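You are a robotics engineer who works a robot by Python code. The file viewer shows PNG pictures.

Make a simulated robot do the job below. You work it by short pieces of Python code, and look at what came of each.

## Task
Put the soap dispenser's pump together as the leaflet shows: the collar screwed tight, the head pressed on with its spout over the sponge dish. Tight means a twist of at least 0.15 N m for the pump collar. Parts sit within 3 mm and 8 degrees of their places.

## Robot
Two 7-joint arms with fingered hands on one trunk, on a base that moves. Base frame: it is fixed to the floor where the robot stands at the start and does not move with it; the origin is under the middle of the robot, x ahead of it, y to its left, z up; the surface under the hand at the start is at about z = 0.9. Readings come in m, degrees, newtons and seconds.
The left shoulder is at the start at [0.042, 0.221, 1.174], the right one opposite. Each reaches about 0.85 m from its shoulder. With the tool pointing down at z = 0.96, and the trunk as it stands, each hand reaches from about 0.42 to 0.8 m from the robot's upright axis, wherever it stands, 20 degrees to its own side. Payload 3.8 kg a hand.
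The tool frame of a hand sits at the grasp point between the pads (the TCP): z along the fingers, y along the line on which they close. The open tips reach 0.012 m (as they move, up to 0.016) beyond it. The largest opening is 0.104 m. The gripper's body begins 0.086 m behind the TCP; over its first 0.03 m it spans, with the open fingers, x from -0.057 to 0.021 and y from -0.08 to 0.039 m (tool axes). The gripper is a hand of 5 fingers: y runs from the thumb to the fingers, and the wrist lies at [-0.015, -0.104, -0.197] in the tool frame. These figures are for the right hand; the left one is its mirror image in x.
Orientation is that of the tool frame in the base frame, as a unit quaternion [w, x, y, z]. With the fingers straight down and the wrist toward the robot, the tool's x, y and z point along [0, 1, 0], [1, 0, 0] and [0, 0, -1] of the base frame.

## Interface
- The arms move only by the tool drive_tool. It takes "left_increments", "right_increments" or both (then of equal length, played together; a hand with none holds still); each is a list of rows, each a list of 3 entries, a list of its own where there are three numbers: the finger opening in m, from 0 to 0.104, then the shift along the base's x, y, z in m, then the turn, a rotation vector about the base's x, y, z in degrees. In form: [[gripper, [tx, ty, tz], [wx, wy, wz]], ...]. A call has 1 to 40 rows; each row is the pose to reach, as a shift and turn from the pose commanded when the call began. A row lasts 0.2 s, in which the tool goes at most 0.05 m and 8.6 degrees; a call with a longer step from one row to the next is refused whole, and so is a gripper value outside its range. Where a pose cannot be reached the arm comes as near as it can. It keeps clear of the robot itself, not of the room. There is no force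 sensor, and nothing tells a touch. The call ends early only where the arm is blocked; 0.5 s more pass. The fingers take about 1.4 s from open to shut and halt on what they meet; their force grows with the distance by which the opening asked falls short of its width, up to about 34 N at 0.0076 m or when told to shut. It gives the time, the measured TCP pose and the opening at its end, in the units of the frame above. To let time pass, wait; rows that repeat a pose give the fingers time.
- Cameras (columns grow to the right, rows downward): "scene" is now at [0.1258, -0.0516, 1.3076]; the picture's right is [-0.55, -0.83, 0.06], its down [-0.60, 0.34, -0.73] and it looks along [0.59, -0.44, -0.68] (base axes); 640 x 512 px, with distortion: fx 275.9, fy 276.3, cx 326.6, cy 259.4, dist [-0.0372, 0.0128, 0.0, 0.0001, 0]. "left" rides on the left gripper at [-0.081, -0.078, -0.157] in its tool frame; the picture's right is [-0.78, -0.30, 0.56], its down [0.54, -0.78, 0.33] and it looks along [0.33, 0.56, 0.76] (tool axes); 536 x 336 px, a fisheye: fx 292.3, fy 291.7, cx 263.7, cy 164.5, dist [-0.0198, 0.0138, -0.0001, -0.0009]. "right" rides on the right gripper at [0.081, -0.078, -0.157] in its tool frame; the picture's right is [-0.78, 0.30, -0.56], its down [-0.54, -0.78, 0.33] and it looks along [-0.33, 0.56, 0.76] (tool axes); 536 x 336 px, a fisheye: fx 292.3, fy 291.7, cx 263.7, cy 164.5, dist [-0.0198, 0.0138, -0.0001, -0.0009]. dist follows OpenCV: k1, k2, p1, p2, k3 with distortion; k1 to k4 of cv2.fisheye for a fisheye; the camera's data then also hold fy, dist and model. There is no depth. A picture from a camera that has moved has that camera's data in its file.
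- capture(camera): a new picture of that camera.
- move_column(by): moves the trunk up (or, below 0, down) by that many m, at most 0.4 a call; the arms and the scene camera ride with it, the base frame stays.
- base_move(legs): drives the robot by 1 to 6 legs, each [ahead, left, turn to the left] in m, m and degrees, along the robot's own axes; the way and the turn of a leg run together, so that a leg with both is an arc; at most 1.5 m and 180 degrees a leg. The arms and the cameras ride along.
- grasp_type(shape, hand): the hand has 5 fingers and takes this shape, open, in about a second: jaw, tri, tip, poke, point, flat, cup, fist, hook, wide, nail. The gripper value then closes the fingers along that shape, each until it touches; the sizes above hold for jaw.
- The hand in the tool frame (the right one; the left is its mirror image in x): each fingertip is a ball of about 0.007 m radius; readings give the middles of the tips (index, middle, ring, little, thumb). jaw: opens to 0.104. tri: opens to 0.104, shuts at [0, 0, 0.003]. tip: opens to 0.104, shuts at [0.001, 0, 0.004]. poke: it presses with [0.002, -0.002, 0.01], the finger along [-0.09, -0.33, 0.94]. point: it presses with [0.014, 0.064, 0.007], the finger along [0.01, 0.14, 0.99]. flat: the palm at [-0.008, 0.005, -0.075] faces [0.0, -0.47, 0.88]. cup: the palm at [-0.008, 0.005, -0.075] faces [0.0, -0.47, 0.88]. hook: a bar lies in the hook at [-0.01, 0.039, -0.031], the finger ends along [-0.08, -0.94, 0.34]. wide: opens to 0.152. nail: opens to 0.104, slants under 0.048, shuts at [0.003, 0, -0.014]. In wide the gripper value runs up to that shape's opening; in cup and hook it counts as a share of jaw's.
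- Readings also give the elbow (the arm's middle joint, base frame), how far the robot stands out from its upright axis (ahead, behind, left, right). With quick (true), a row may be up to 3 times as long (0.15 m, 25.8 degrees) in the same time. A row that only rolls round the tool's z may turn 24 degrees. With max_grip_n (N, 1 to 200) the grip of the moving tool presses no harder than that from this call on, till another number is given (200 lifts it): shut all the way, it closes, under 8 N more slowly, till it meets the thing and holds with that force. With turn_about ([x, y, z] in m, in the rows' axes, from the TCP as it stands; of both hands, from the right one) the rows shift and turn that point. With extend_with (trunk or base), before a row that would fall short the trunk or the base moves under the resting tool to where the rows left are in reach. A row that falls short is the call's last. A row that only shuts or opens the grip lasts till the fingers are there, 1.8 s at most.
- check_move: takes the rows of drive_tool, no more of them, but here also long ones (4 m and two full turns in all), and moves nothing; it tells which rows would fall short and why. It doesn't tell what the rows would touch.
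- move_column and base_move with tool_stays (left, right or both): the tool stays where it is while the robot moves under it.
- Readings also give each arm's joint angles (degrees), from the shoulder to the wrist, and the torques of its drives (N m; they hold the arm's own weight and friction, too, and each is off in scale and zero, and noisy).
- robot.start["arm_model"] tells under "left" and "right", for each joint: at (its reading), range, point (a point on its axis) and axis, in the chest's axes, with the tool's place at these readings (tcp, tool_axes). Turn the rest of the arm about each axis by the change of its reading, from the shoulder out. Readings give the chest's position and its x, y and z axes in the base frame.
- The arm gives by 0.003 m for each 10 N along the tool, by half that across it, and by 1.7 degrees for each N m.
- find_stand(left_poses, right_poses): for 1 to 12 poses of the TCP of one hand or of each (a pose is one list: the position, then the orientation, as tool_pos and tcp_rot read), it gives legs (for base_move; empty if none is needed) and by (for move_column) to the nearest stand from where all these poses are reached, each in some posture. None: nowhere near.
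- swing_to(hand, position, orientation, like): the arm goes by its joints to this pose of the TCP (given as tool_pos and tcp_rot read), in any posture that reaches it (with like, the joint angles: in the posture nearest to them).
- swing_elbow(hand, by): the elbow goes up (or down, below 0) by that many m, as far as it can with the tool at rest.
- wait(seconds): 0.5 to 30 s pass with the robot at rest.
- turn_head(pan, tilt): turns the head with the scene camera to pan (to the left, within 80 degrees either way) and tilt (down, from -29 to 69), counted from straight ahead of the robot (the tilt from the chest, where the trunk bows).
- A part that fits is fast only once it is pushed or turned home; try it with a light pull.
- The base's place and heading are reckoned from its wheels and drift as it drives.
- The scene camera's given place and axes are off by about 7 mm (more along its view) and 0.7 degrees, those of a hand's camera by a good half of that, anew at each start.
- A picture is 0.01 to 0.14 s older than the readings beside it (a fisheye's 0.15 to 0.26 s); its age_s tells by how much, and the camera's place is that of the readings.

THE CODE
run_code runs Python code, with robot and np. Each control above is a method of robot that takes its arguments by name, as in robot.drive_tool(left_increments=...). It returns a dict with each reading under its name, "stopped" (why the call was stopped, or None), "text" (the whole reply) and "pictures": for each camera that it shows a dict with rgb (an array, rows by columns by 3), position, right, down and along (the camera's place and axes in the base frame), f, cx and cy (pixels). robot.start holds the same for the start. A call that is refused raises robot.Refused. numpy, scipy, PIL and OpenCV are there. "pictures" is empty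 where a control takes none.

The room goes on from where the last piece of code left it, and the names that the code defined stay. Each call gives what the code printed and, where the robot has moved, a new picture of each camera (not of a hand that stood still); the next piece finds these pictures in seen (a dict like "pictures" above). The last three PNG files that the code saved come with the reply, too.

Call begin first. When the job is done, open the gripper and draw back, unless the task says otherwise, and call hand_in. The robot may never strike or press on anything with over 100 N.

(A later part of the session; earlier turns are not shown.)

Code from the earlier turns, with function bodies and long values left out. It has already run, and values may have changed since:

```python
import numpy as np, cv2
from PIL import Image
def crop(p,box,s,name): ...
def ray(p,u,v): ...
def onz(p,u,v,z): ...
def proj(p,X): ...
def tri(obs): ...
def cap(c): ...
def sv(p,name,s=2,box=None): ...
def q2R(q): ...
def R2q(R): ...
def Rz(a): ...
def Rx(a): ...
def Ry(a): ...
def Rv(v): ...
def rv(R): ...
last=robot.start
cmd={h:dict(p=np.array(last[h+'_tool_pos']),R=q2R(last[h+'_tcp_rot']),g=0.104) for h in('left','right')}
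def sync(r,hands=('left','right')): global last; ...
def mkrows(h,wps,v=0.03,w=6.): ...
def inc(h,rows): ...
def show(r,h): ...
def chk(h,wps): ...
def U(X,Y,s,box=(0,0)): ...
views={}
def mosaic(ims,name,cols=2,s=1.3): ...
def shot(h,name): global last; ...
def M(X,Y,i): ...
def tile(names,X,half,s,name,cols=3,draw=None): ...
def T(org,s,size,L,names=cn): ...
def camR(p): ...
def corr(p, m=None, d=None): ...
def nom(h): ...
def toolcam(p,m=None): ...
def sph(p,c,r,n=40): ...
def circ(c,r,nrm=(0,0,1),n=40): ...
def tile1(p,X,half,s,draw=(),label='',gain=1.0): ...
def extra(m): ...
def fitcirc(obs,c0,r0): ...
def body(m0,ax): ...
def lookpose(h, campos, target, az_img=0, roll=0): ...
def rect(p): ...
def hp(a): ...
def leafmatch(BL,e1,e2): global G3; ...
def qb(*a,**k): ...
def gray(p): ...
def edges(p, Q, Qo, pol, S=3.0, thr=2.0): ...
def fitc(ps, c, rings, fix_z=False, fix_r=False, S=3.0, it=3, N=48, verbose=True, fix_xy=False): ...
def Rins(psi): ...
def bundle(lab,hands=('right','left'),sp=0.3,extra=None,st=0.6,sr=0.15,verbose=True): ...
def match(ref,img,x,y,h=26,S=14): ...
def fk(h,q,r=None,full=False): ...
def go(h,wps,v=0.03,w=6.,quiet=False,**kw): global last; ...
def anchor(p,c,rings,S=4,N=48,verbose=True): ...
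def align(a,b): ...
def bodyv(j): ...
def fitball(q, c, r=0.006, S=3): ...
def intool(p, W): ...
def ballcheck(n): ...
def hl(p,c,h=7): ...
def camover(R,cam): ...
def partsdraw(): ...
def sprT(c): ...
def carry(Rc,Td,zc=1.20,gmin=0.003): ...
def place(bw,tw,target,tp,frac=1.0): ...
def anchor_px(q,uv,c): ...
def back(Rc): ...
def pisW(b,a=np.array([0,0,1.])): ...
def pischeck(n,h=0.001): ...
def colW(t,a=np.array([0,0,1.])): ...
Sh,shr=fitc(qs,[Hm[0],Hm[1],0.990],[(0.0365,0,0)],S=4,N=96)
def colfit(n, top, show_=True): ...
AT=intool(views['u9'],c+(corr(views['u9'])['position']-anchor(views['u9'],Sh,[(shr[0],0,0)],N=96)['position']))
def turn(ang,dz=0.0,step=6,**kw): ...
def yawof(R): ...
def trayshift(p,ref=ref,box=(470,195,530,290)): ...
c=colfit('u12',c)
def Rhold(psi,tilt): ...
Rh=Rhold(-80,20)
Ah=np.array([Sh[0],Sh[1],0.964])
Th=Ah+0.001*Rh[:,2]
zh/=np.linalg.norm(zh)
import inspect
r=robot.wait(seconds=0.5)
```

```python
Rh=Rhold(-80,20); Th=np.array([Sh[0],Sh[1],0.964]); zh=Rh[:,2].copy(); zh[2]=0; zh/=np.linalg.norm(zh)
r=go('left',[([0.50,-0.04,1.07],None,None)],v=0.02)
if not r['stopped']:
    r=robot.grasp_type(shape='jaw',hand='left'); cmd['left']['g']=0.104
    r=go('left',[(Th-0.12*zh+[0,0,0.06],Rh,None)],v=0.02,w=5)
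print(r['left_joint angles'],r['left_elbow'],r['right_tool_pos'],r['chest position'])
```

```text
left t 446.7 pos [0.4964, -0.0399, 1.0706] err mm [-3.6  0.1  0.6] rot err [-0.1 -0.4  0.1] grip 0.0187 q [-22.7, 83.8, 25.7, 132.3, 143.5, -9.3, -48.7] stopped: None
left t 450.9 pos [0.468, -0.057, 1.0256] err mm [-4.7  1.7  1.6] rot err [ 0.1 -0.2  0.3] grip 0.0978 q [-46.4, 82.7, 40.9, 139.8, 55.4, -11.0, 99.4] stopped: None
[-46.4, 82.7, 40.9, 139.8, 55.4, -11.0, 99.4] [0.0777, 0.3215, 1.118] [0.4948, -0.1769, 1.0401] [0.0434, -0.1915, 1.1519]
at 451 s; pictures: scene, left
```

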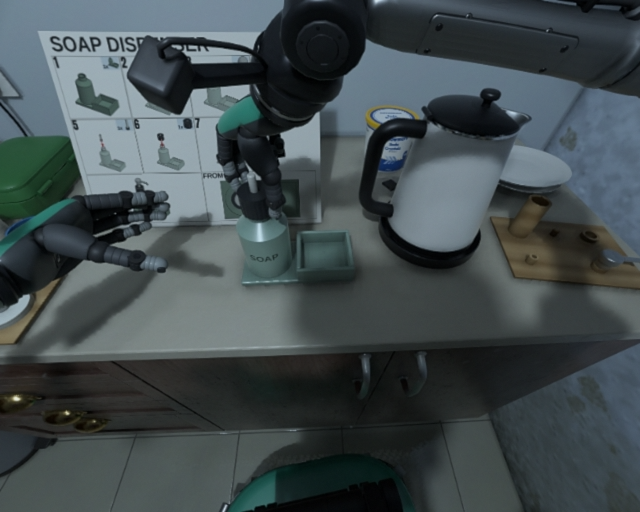

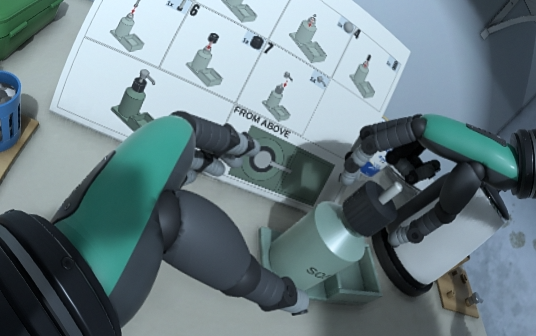

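```python
chk('left',[(Th-0.07*zh,Rh,None),(Th,Rh,None)])
p=shot('left','lh0'); print(last['left_grip_width'],last['left_fingertips'])
print([ (j['range']) for j in robot.start['arm_model']['left']['joints']] if 'joints' in robot.start['arm_model']['left'] else robot.start['arm_model']['left'])
s=cap('scene'); views['s_tray0']=s
sv(s,'a.png',6,(220,160,380,300))
q=corr(p)
Image.fromarray(tile1(q,Sh+[0,0,-0.01],110,4,[circ(Sh,shr[0],n=72),circ(np.array([Sh[0],Sh[1],0.91]),shr[0],n=72)]+colW(c),'l',1.3)).save('b.png')
```

```text
every row is in reach
left fingertips at the last pose, as now bent (base frame): [[0.548, -0.17, 0.97], [0.548, -0.165, 0.954], [0.547, -0.156, 0.94], [0.54, -0.135, 0.931], [0.431, -0.187, 0.965]]
0.0978 [[-0.0064, 0.0577, 0.0024], [0.011, 0.0585, 0.0041], [0.0271, 0.0593, -0.0002], [0.0427, 0.0557, -0.0185], [-0.0004, -0.0601, 0.0009]]
{'at': [106.05, 3.9, -57.4, 82.63, 56.11, -112.93, 63.63], 'range': [[-66.0, 170.0], [-23.0, 147.0], [-147.0, 147.0], [2.0, 144.0], [-164.0, 164.0], [-115.0, 115.0], [-172.0, 172.0]], 'point': [[0.0397, 0.1523, 0.0002], [0.0397, 0.2213, 0.0002], [0.1237, 0.2272, 0.0244], [0.3169, 0.2163, 0.0966], [0.3485, 0.1349, 0.1619], [0.3552, -0.0491, 0.2878], [0.393, -0.049, 0.2479]], 'axis': [[0.0, -1.0, 0.0001], [-0.2766, 0.0001, 0.961], [-0.9588, -0.068, -0.276], [0.2682, -0.5376, -0.7994], [-0.0297, 0.8248, -0.5646], [-0.6497, -0.4452, -0.6161], [-0.688, -0.0004, 0.7258]], 'slides': [False, False, False, False, False, False, False], 'tcp': [0.4812, -0.064, 0.1036], 'tool_axes': [[-0.0011, 1.0, -0.0005], [0.9936, 0.0012, 0.1127], [0.1127, -0.0004, -0.9936]]}
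at 455 s; pictures: scene, a.png, b.png
```

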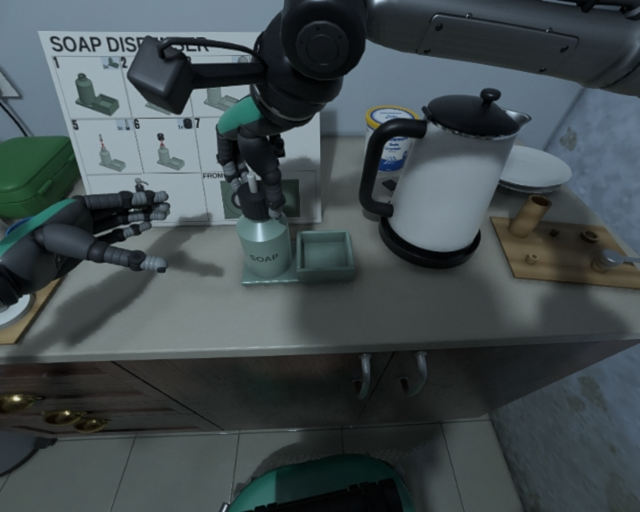

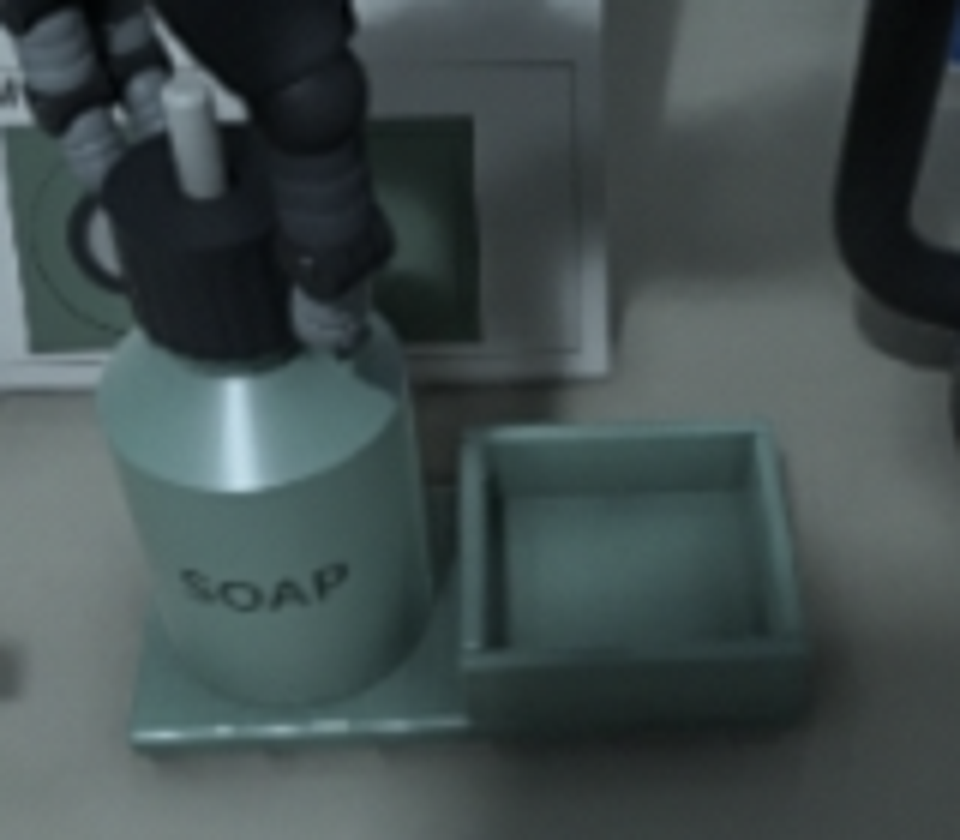

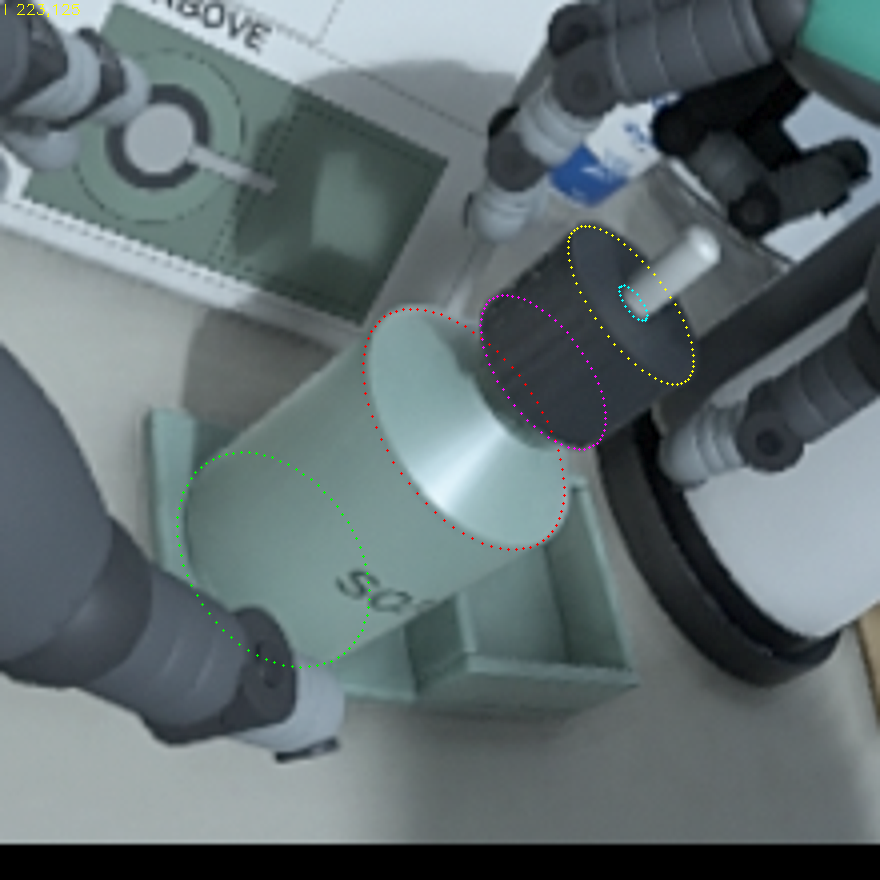

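```python
off=np.array([-0.004,0.002,0.0015])
r=go('left',[(Th-0.07*zh-off+[0,0,0.005],Rh,None)],v=0.02)
off=np.array(r['left_tool_pos'])-cmd['left']['p']
if not r['stopped']:
    r=go('left',[(Th+0.003*zh-off,Rh,None)],v=0.012)
p=shot('left','lh1'); q=corr(p)
print(p['tp']+p['tips']@p['tR'].T, last['left_joint angles'],last['left_joint torques'])
Image.fromarray(tile1(q,Sh+[0,0,-0.01],130,3,[circ(Sh,shr[0],n=72),circ(np.array([Sh[0],Sh[1],0.91]),shr[0],n=72)]+colW(c),'l',1.3)).save('b.png')
```

```text
left t 459.2 pos [0.4831, -0.1096, 0.9699] err mm [-2.3  0.3  2.4] rot err [ 0.3 -0.4  0.2] grip 0.0978 q [7.5, 63.4, -19.9, 135.1, 38.9, -22.3, 96.2] stopped: None
left t 461.0 pos [0.4938, -0.179, 0.9629] err mm [-2.6  1.1  1.3] rot err [ 0.  -0.3  0.3] grip 0.0978 q [17.1, 45.5, -30.9, 132.4, 28.0, -34.8, 95.0] stopped: None
[[ 0.5511 -0.1726  0.9685]
 [ 0.5512 -0.1682  0.9516]
 [ 0.5504 -0.1587  0.9379]
 [ 0.5428 -0.1371  0.9295]
 [ 0.4346 -0.1903  0.9628]] [17.1, 45.5, -30.9, 132.4, 28.0, -34.8, 95.1] [6.52, 4.25, 4.42, 6.7, -0.07, 1.04, 0.06]
at 463 s; pictures: scene, left, b.png
```

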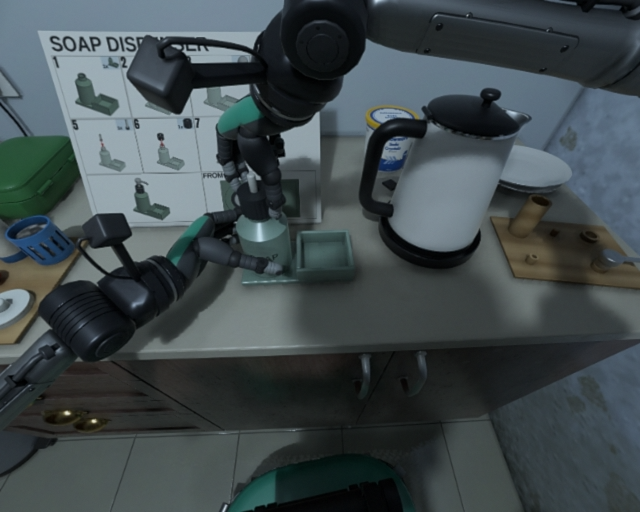

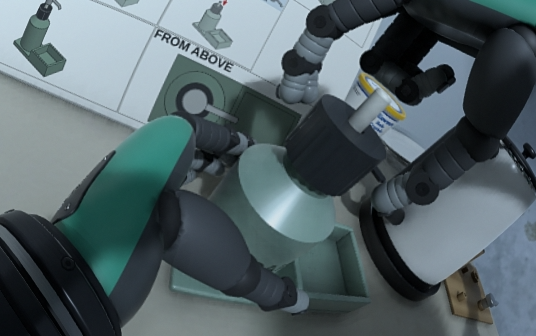

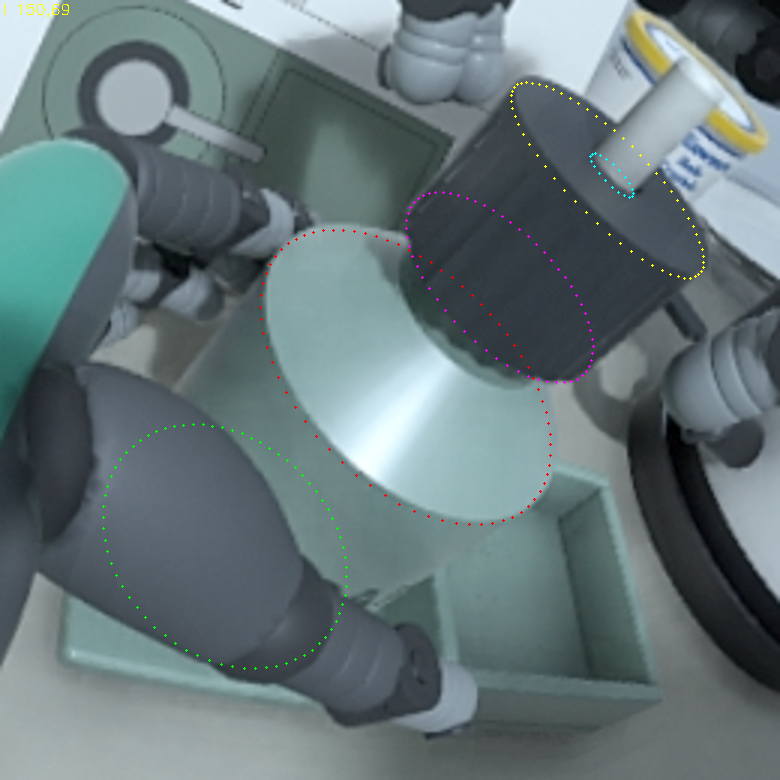

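```python
r=go('left',[(None,None,0.082)],max_grip_n=5)
r=go('left',[(None,None,0.05)],max_grip_n=5)
p=shot('left','lh2'); print(last['left_grip_width'],p['tips'])
r=go('left',[(None,None,0.0)],max_grip_n=18)
p=shot('left','lh3'); q=corr(p)
print(last['left_grip_width'],p['tp']+p['tips']@p['tR'].T, last['left_joint angles'],last['left_joint torques'])
mosaic([tile1(corr(views[n]),Sh+[0,0,0.0],130,3,[circ(Sh,shr[0],n=72)]+colW(c),n,1.3) for n in ('lh2','lh3')],'b.png',2,1)
```

```text
left t 465.4 pos [0.4937, -0.1786, 0.963] err mm [-2.7  1.5  1.4] rot err [ 0.  -0.3  0.3] grip 0.0822 q [17.1, 45.5, -30.9, 132.4, 28.0, -34.7, 95.1] stopped: None
left t 466.6 pos [0.4941, -0.1785, 0.9629] err mm [-2.3  1.6  1.3] rot err [ 0.  -0.3  0.3] grip 0.0665 q [17.1, 45.5, -30.9, 132.4, 27.9, -34.7, 95.0] stopped: None
0.0663 [[-0.0059  0.0407  0.0044]
 [ 0.0113  0.0418  0.0045]
 [ 0.028   0.0409 -0.0001]
 [ 0.043   0.037  -0.0121]
 [ 0.     -0.0408  0.0037]]
left t 467.8 pos [0.4939, -0.1789, 0.9628] err mm [-2.5  1.2  1.2] rot err [ 0.3 -0.5  0. ] grip 0.0633 q [17.1, 45.5, -30.9, 132.4, 27.9, -34.7, 95.0] stopped: None
0.0619 [[ 0.5341 -0.1772  0.9674]
 [ 0.5337 -0.172   0.9512]
 [ 0.5322 -0.1633  0.9378]
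 [ 0.5252 -0.1464  0.9272]
 [ 0.4563 -0.1885  0.9615]] [17.1, 45.5, -30.9, 132.4, 27.9, -34.7, 95.0] [6.14, 3.97, 4.57, 6.64, 0.03, 0.93, 0.1]
at 468 s; pictures: scene, left, b.png
```

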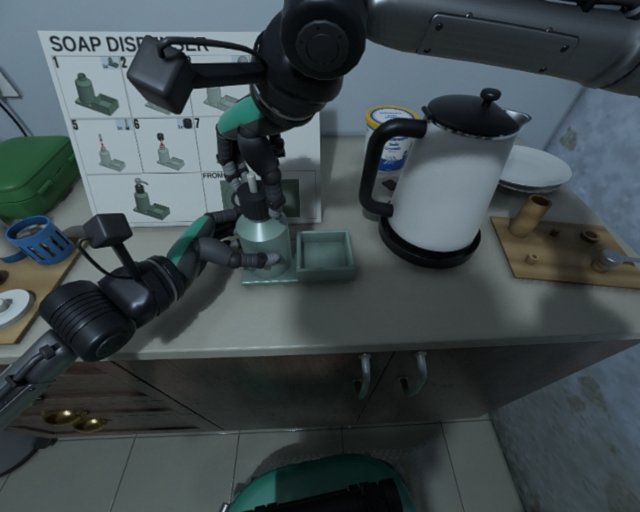

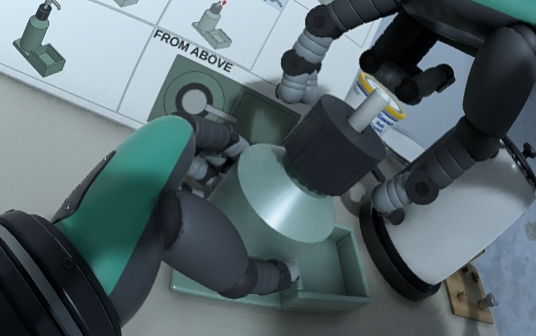

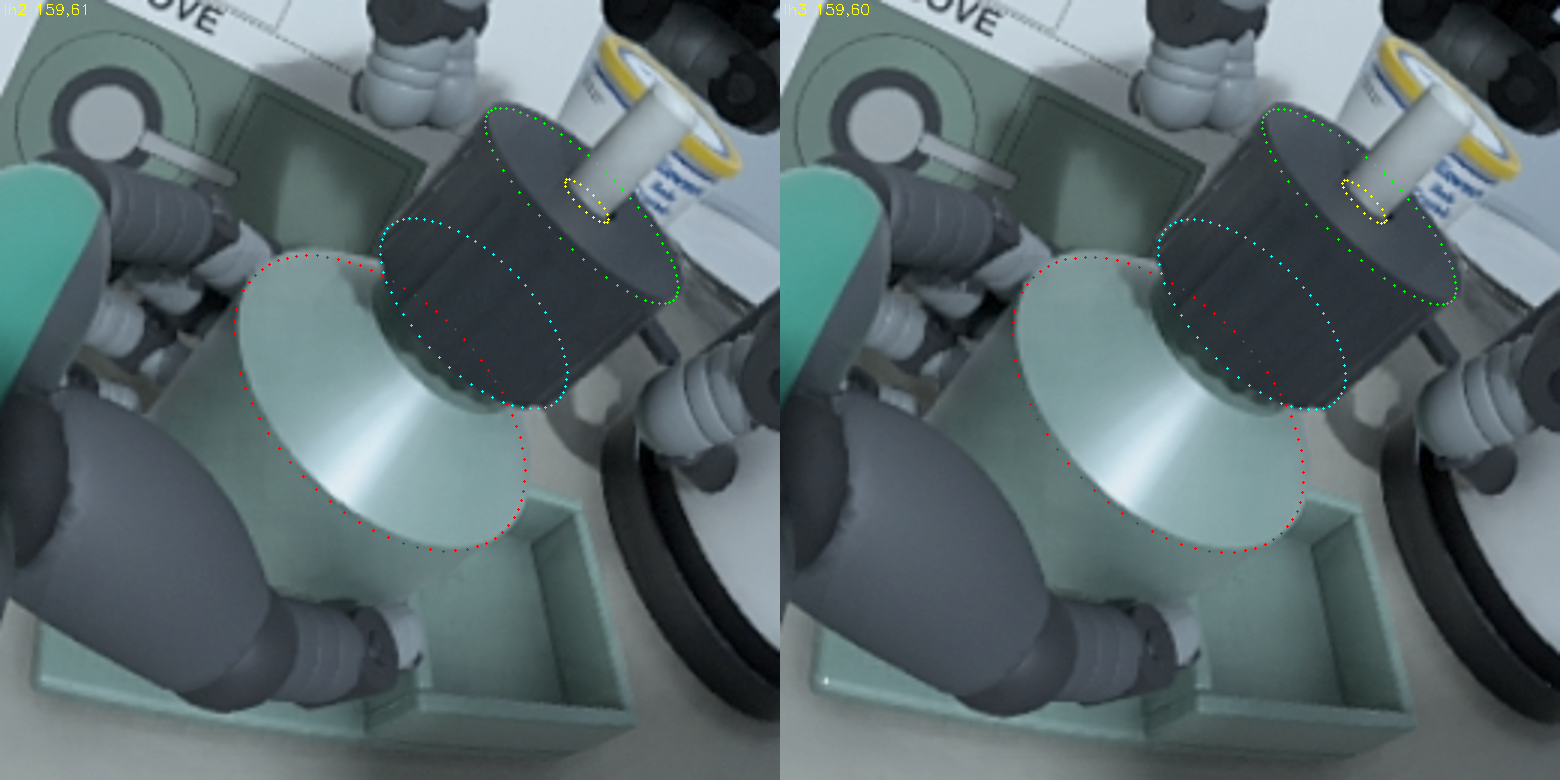

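```python
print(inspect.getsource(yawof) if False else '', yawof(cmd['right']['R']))
def axis_meas():
    return np.array(last['right_tool_pos'])+q2R(last['right_tcp_rot'])@AT
def lcol(n,top):
    p=shot('left',n); ql=anchor(p,Sh,[(shr[0],0,0)],N=96)
    return ql
def tq(r): return r['right_joint torques'][4:], r['left_joint torques'][4:]
r=turn(70-yawof(cmd['right']['R']))
print('axis meas',axis_meas(), 'left grip',r['left_grip_width'],r['right_elbow'],r['right_joint torques'])
c=colfit('k0',c)
```

```text
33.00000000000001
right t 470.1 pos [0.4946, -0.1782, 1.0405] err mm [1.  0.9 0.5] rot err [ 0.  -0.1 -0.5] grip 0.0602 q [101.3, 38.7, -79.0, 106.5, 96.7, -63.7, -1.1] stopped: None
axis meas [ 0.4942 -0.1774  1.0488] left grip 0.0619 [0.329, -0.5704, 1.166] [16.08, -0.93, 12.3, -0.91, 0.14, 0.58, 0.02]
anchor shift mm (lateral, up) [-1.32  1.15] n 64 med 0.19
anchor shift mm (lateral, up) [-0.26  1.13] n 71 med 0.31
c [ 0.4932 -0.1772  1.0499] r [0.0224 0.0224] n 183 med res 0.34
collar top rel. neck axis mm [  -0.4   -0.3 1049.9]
at 471 s; pictures: scene, right, a.png
```

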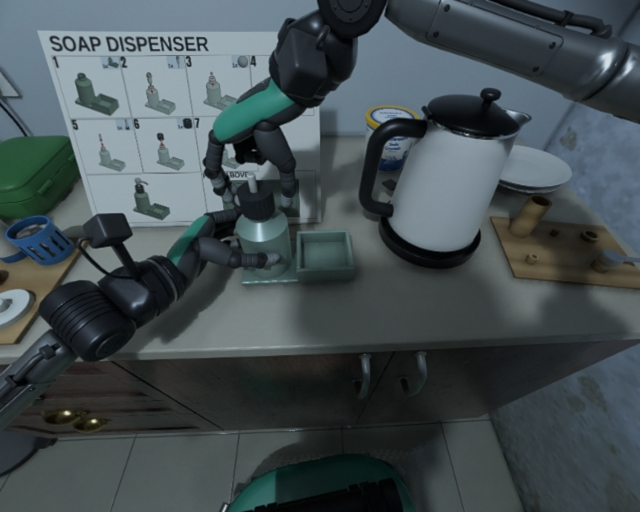

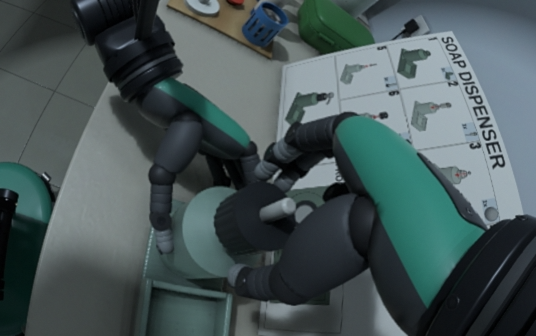

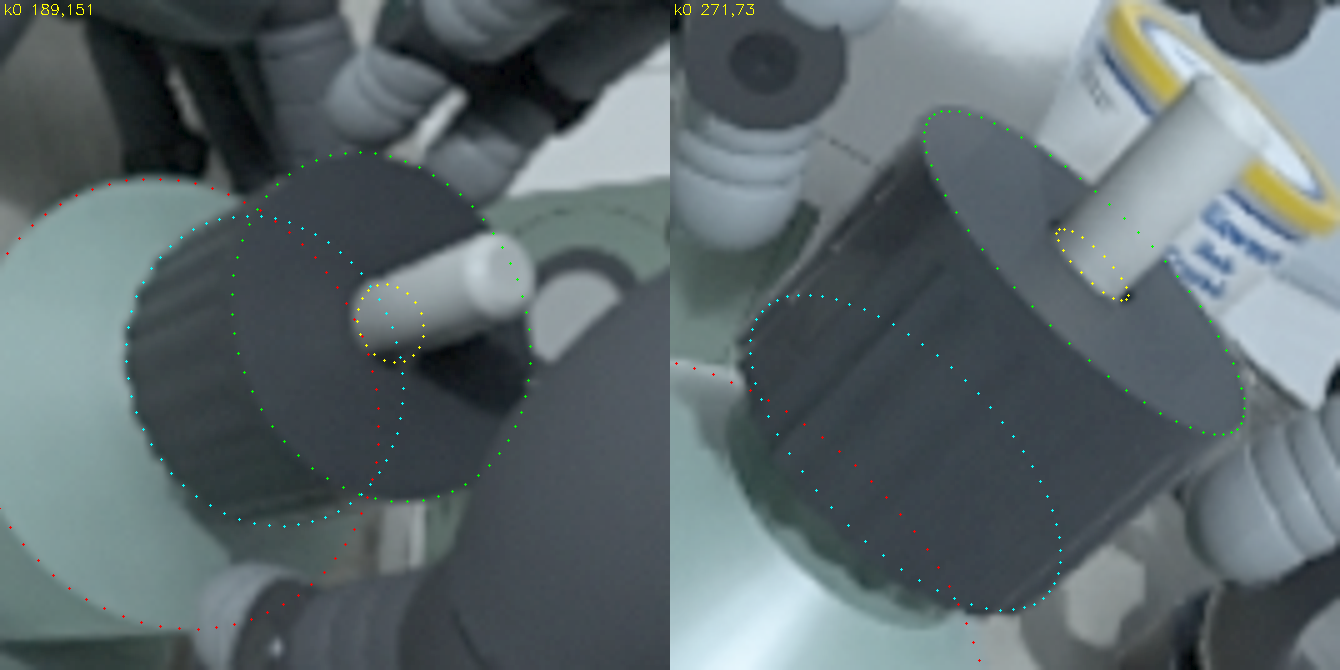

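```python
log=[]
def rec(r,tag):
    e=rv(q2R(r['right_tcp_rot'])@cmd['right']['R'].T); el=rv(q2R(r['left_tcp_rot'])@cmd['left']['R'].T)
    d=np.array(r['right_tool_pos'])-cmd['right']['p']
    print(tag,'yaw %.0f'%yawof(cmd['right']['R']),'g',r['right_grip_width'],'d',np.round(d*1000,1),'rotz %.1f'%e[2],'tq',r['right_joint torques'],'| L g',r['left_grip_width'],'rotz %.1f'%el[2],r['left_joint torques'][4:],r['stopped'])
    log.append((tag,r))
def stroke(tot=90,n=3,F=8,pitch=0.003,tag=''):
    r=go('right',[(None,None,0.03)],max_grip_n=F,quiet=True); rec(r,tag+' grip')
    for i in range(n):
        r=turn(-tot/n,dz=-pitch*tot/n/360,quiet=True); rec(r,tag+' turn')
        if r['stopped']: return r
    return r
r=stroke(tag='s1')
r=go('right',[(None,None,0.06)],quiet=True); rec(r,'open')
print(r['right_joint angles'],r['right_elbow'])
c=colfit('k1',c)
```

```text
s1 grip yaw 70 g 0.0399 d [0.9 1.3 0.2] rotz -0.6 tq [17.34, -0.98, 12.36, -0.24, 0.21, 0.49, 0.12] | L g 0.0619 rotz 0.0 [-0.07, 0.87, 0.1] None
s1 turn yaw 40 g 0.04 d [1.6 1.1 0.8] rotz -0.2 tq [16.41, -1.12, 11.75, -1.56, -0.2, 0.38, 0.07] | L g 0.0624 rotz 0.0 [0.12, 1.02, 0.02] None
s1 turn yaw 10 g 0.04 d [ 0.7  1.3 -0.2] rotz -0.4 tq [16.69, 0.63, 12.02, -2.53, -0.52, 0.16, 0.16] | L g 0.0624 rotz 0.0 [0.08, 1.0, 0.03] None
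s1 turn yaw -20 g 0.0393 d [0.9 0.7 0.2] rotz -0.6 tq [16.73, -0.08, 11.99, -3.14, -0.64, 0.08, 0.15] | L g 0.064 rotz 0.0 [0.39, 0.8, -0.04] None
open yaw -20 g 0.0602 d [1.1 1.6 1.1] rotz -0.4 tq [16.05, 1.63, 10.58, -2.32, -0.43, -0.3, 0.04] | L g 0.0641 rotz -0.1 [0.13, 0.78, -0.04] None
[114.9, 19.5, -90.5, 109.0, 70.5, -101.6, 106.1] [0.3558, -0.4776, 1.231]
anchor shift mm (lateral, up) [-0.05 -2.19] n 80 med 0.38
anchor shift mm (lateral, up) [-0.02  0.85] n 75 med 0.4
c [ 0.4933 -0.1766  1.0493] r [0.0224 0.0224] n 196 med res 0.37
collar top rel. neck axis mm [  -0.3    0.2 1049.3]
at 480 s; pictures: scene, right, a.png
```

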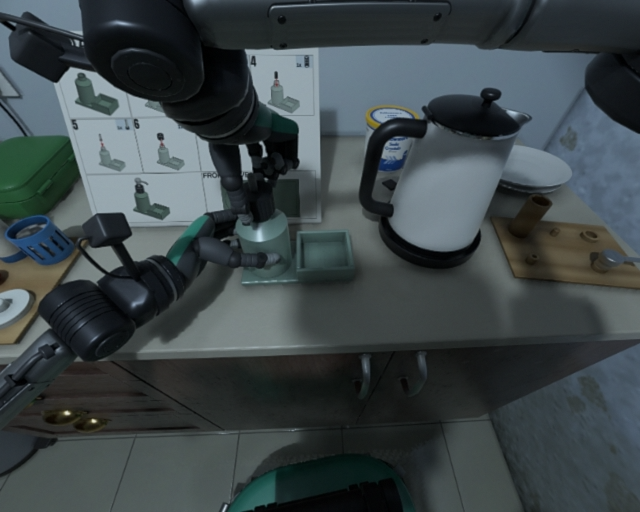

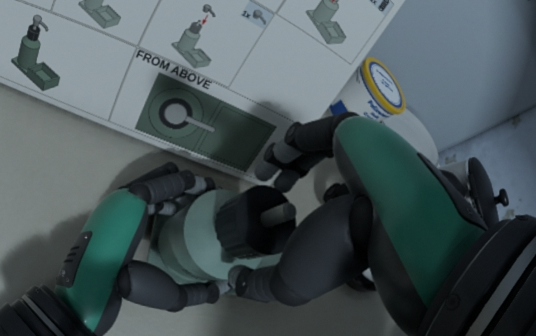

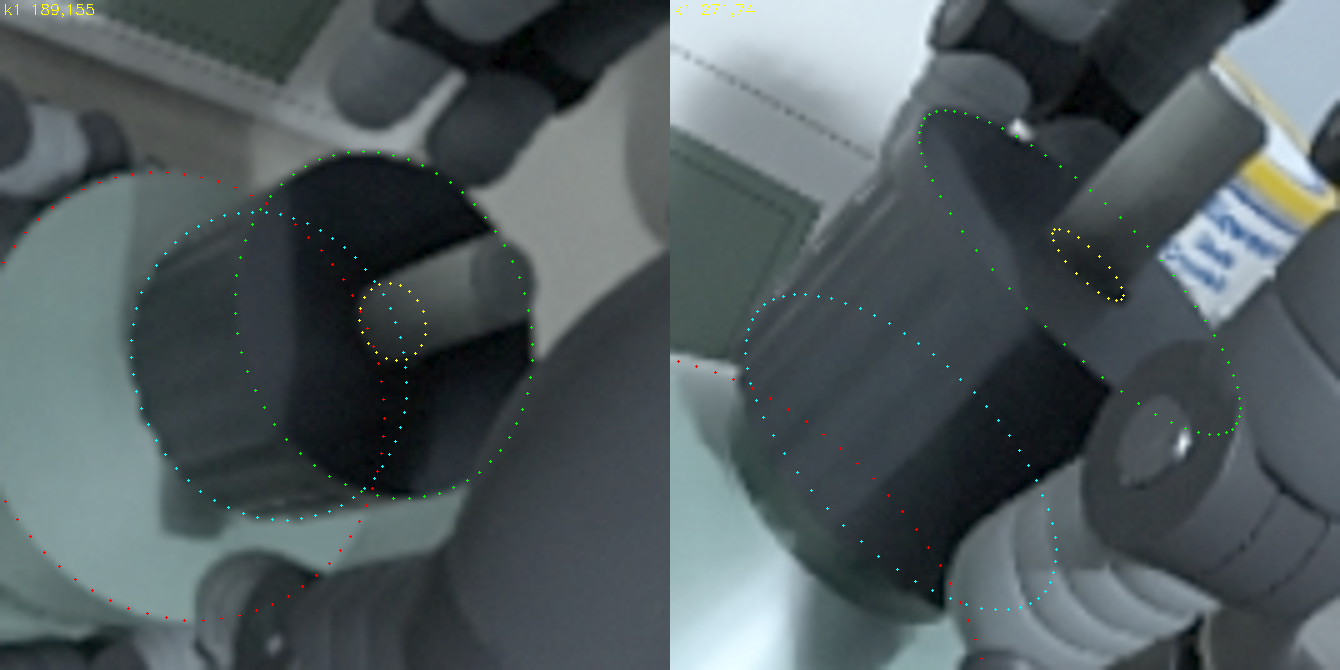

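```python
hist=[]
def reset(n):
    global c
    r=turn(70-yawof(cmd['right']['R']),quiet=True,step=8); 
    if r['stopped']: return r
    c=colfit(n,c); hist.append((n,c.copy()))
    rec(last,'reset '+n); print('axis meas',axis_meas(),'chest',last['chest position'])
    return r
r=reset('k1b')
for i in (2,3):
    r=stroke(tag='s%d'%i)
    if r['stopped']: break
    r=go('right',[(None,None,0.06)],quiet=True); rec(r,'open')
    r=reset('k%d'%i)
    if r['stopped']: break
```

```text
anchor shift mm (lateral, up) [-0.83  0.22] n 63 med 0.19
anchor shift mm (lateral, up) [-0.09  0.96] n 71 med 0.4
c [ 0.4932 -0.1771  1.0492] r [0.0224 0.0224] n 186 med res 0.45
collar top rel. neck axis mm [  -0.4   -0.2 1049.2]
reset k1b yaw 70 g 0.0602 d [ 2.8  1.5 -0.9] rotz -0.3 tq [16.68, 0.27, 11.92, -0.52, 0.1, 0.64, 0.05] | L g 0.065 rotz 0.1 [0.09, 0.96, 0.03] None
axis meas [ 0.496  -0.1768  1.0466] chest [0.0416, -0.1916, 1.1558]
s2 grip yaw 70 g 0.0396 d [ 3.1  1.9 -1.2] rotz -0.3 tq [16.26, 0.94, 12.08, -0.32, 0.13, 0.38, 0.08] | L g 0.0647 rotz 0.1 [0.02, 0.83, 0.01] None
s2 turn yaw 40 g 0.0383 d [ 2.8  2.  -0.8] rotz -0.3 tq [15.68, -1.08, 11.71, -1.38, -0.2, 0.52, 0.04] | L g 0.0654 rotz 0.1 [0.2, 0.97, -0.03] None
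s2 turn yaw 10 g 0.0384 d [1.7 0.1 0.1] rotz -0.2 tq [15.43, -0.96, 11.61, -2.12, -0.4, 0.13, 0.12] | L g 0.0627 rotz 0.2 [0.16, 1.22, 0.06] None
s2 turn yaw -20 g 0.0383 d [1.5 0.  0.8] rotz -0.5 tq [15.99, -0.16, 11.59, -3.21, -0.74, 0.12, 0.29] | L g 0.0627 rotz 0.2 [0.03, 1.57, 0.14] None
open yaw -20 g 0.0599 d [1.7 2.  0.5] rotz -0.4 tq [15.83, 1.7, 10.69, -2.45, -0.45, -0.3, 0.06] | L g 0.0626 rotz 0.1 [0.11, 1.08, 0.11] None
anchor shift mm (lateral, up) [-2.3  -0.26] n 64 med 0.21
anchor shift mm (lateral, up) [-0.16  0.35] n 70 med 0.55
c [ 0.4932 -0.1773  1.0487] r [0.0224 0.0224] n 182 med res 0.35
collar top rel. neck axis mm [  -0.3   -0.4 1048.7]
reset k2 yaw 70 g 0.0599 d [1.3 3.2 0.4] rotz -0.3 tq [16.51, -0.1, 11.85, -0.9, 0.08, 0.62, 0.07] | L g 0.0616 rotz 0.2 [0.1, 1.0, 0.04] None
axis meas [ 0.4944 -0.1751  1.0472] chest [0.0436, -0.192, 1.1504]
s3 grip yaw 70 g 0.0397 d [1.3 3.3 0.2] rotz -0.3 tq [16.9, -0.85, 12.07, -1.09, 0.06, 0.6, 0.05] | L g 0.0616 rotz 0.2 [0.11, 0.97, 0.05] None
s3 turn yaw 40 g 0.0399 d [0.6 1.3 0.9] rotz -0.3 tq [14.82, 1.08, 10.62, -1.22, -0.21, 0.2, 0.03] | L g 0.0616 rotz 0.2 [0.13, 0.86, 0.08] None
s3 turn yaw 10 g 0.0394 d [-0.8  0.8  0.2] rotz -0.5 tq [15.54, 2.87, 9.52, -2.8, -0.48, -0.71, -0.06] | L g 0.0616 rotz 0.2 [0.05, 0.82, 0.05] None
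s3 turn yaw -20 g 0.0394 d [0.8 0.3 0.8] rotz -0.2 tq [16.52, 1.23, 10.59, -3.59, -0.74, -0.29, 0.1] | L g 0.0626 rotz 0.1 [0.08, 1.22, 0.12] None
open yaw -20 g 0.0604 d [1.2 0.7 0.9] rotz -0.2 tq [15.87, 1.33, 10.64, -2.45, -0.45, -0.32, 0.05] | L g 0.0626 rotz 0.1 [0.09, 1.38, 0.17] None
anchor shift mm (lateral, up) [-2.02 -0.38] n 60 med 0.2
anchor shift mm (lateral, up) [-0.23  0.48] n 69 med 0.49
c [ 0.4931 -0.1772  1.0479] r [0.0224 0.0224] n 183 med res 0.39
collar top rel. neck axis mm [  -0.5   -0.4 1047.9]
reset k3 yaw 70 g 0.0604 d [ 1.7  2.6 -0.3] rotz -0.3 tq [16.54, -0.03, 11.95, -0.95, 0.09, 0.63, 0.06] | L g 0.0631 rotz 0.1 [0.1, 1.3, 0.12] None
axis meas [ 0.4948 -0.1757  1.0457] chest [0.0432, -0.1909, 1.1513]
at 507 s; pictures: scene, right, a.png
```

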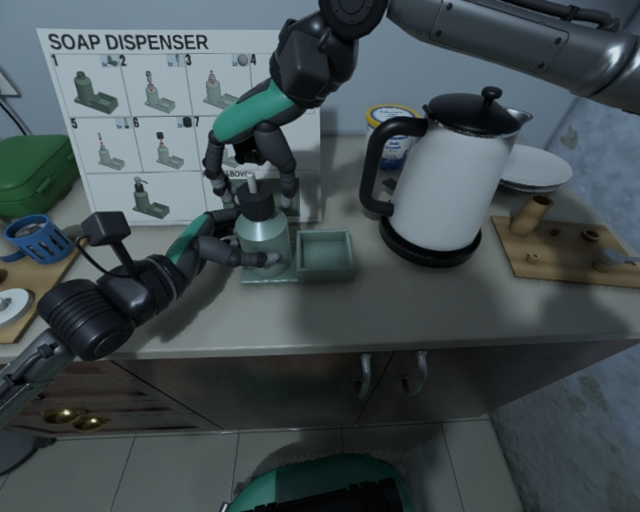

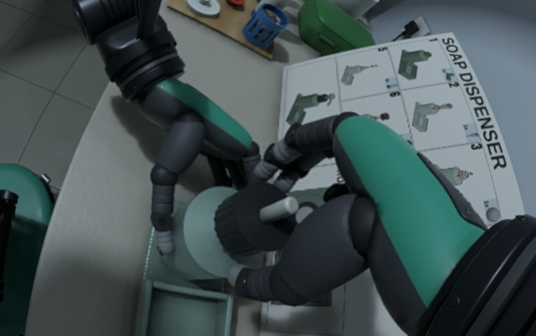

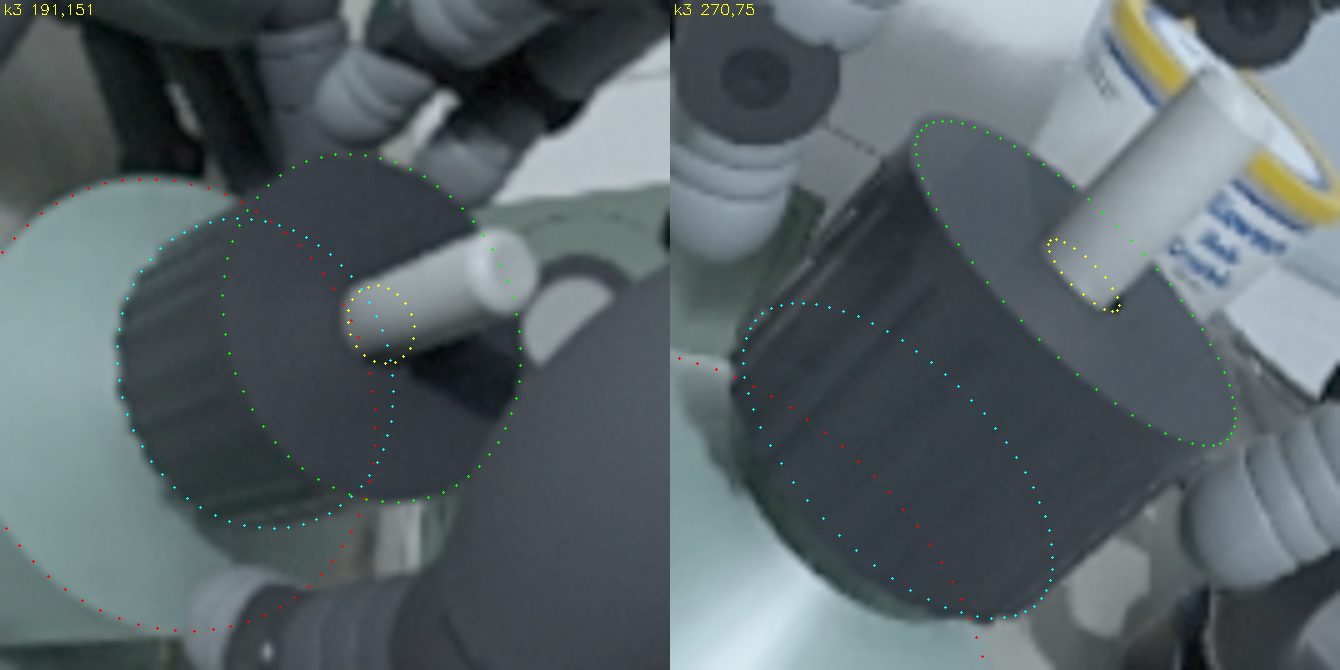

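```python
def more(i0,n):
    for i in range(i0,i0+n):
        z0=c[2]
        r=stroke(tag='s%d'%i,pitch=0.0028)
        if r['stopped']: break
        r=go('right',[(None,None,0.06)],quiet=True)
        r=reset('k%d'%i)
        if r['stopped'] or z0-c[2]<0.0003: break
    return i
i=more(4,3)
mosaic([views[n]['rgb'] for n in ('lh3','lk%d'%i)],'b.png',2,1.5)
print([(n,round(x[2],4)) for n,x in hist])
```

```text
s4 grip yaw 70 g 0.0385 d [ 1.8  3.  -0.3] rotz -0.3 tq [16.31, -0.25, 11.95, -1.35, 0.02, 0.45, 0.05] | L g 0.0624 rotz 0.1 [-0.03, 1.37, 0.16] None
s4 turn yaw 40 g 0.038 d [ 2.5  1.4 -0.3] rotz -0.6 tq [15.67, -0.57, 10.52, -2.18, -0.42, 0.38, 0.05] | L g 0.0624 rotz 0.1 [0.15, 1.3, 0.17] None
s4 turn yaw 10 g 0.0379 d [1.4 1.3 0.3] rotz -0.4 tq [15.86, 0.24, 10.28, -3.26, -0.6, -0.08, 0.12] | L g 0.0624 rotz 0.1 [0.08, 1.41, 0.22] None
s4 turn yaw -20 g 0.0375 d [1.5 1.  0.5] rotz -0.4 tq [15.7, 2.45, 10.86, -2.92, -0.76, -0.21, 0.15] | L g 0.0621 rotz 0.1 [0.06, 1.25, 0.21] None
anchor shift mm (lateral, up) [-1.83  0.48] n 65 med 0.2
anchor shift mm (lateral, up) [-0.34  0.43] n 71 med 0.49
c [ 0.4929 -0.1772  1.0472] r [0.0224 0.0224] n 189 med res 0.36
collar top rel. neck axis mm [  -0.6   -0.4 1047.2]
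reset k4 yaw 70 g 0.0611 d [ 1.2 -0.9  1.2] rotz -0.4 tq [16.62, 0.02, 11.95, -0.8, 0.08, 0.63, 0.07] | L g 0.061 rotz 0.1 [0.03, 1.09, 0.14] None
axis meas [ 0.4943 -0.1792  1.0465] chest [0.0415, -0.1909, 1.1552]
s5 grip yaw 70 g 0.04 d [ 1.2 -0.6  0.9] rotz -0.4 tq [16.48, -0.3, 12.05, -1.34, 0.05, 0.47, 0.05] | L g 0.0614 rotz 0.1 [0.04, 1.01, 0.15] None
s5 turn yaw 40 g 0.04 d [ 1.7  2.3 -0.7] rotz -0.4 tq [16.03, -0.64, 11.57, -2.72, -0.3, 0.25, 0.02] | L g 0.0614 rotz 0.1 [0.25, 1.14, 0.1] None
s5 turn yaw 10 g 0.038 d [1.2 0.8 0.1] rotz -0.3 tq [15.73, -0.36, 11.05, -3.32, -0.49, 0.05, 0.04] | L g 0.0635 rotz 0.0 [0.06, 1.1, 0.21] None
s5 turn yaw -20 g 0.0387 d [ 1.1 -0.3  1.2] rotz -0.1 tq [16.95, 1.92, 10.91, -3.95, -0.69, -0.71, 0.11] | L g 0.0635 rotz 0.0 [0.12, 1.2, 0.14] None
anchor shift mm (lateral, up) [-1.78  0.61] n 63 med 0.21
anchor shift mm (lateral, up) [-0.17  0.48] n 71 med 0.59
c [ 0.4931 -0.1773  1.0464] r [0.0224 0.0224] n 180 med res 0.45
collar top rel. neck axis mm [  -0.5   -0.5 1046.4]
reset k5 yaw 70 g 0.0604 d [0.5 1.3 0.3] rotz -0.4 tq [16.49, -0.11, 12.15, -0.95, 0.08, 0.59, 0.05] | L g 0.0632 rotz 0.2 [0.04, 1.06, 0.14] None
axis meas [ 0.4937 -0.177   1.0449] chest [0.0426, -0.1904, 1.153]
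s6 grip yaw 70 g 0.0387 d [ 1.4  0.6 -1. ] rotz -0.4 tq [16.4, 0.51, 11.81, -1.09, 0.1, 0.19, 0.04] | L g 0.0632 rotz 0.2 [-0.09, 0.97, 0.14] None
s6 turn yaw 40 g 0.0387 d [ 1.4  0.5 -1. ] rotz -0.2 tq [16.51, 0.28, 11.75, -2.32, -0.36, 0.19, 0.04] | L g 0.0634 rotz 0.2 [0.03, 1.14, 0.15] None
s6 turn yaw 10 g 0.0386 d [ 1.3  1.9 -0.1] rotz -0.3 tq [16.2, 0.39, 10.96, -2.99, -0.7, -0.13, 0.07] | L g 0.0634 rotz 0.0 [0.08, 1.01, 0.17] None
s6 turn yaw -20 g 0.0378 d [0.4 1.6 2. ] rotz -0.2 tq [16.41, 1.17, 10.61, -3.33, -0.41, -0.5, 0.05] | L g 0.0626 rotz 0.1 [0.26, 0.86, 0.17] None
anchor shift mm (lateral, up) [-1.44  0.33] n 65 med 0.2
anchor shift mm (lateral, up) [0.08 0.94] n 74 med 0.45
c [ 0.4933 -0.177   1.0453] r [0.0224 0.0224] n 197 med res 0.35
collar top rel. neck axis mm [  -0.3   -0.2 1045.3]
reset k6 yaw 70 g 0.0596 d [0.7 1.7 0.4] rotz -0.1 tq [16.36, -0.34, 11.93, -1.15, 0.1, 0.62, 0.06] | L g 0.0612 rotz 0.2 [0.1, 1.02, 0.13] None
axis meas [ 0.4939 -0.1767  1.0443] chest [0.0436, -0.1916, 1.15]
[('k1b', np.float64(1.0492)), ('k2', np.float64(1.0487)), ('k3', np.float64(1.0479)), ('k4', np.float64(1.0472)), ('k5', np.float64(1.0464)), ('k6', np.float64(1.0453))]
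at 541 s; pictures: scene, a.png, b.png
```

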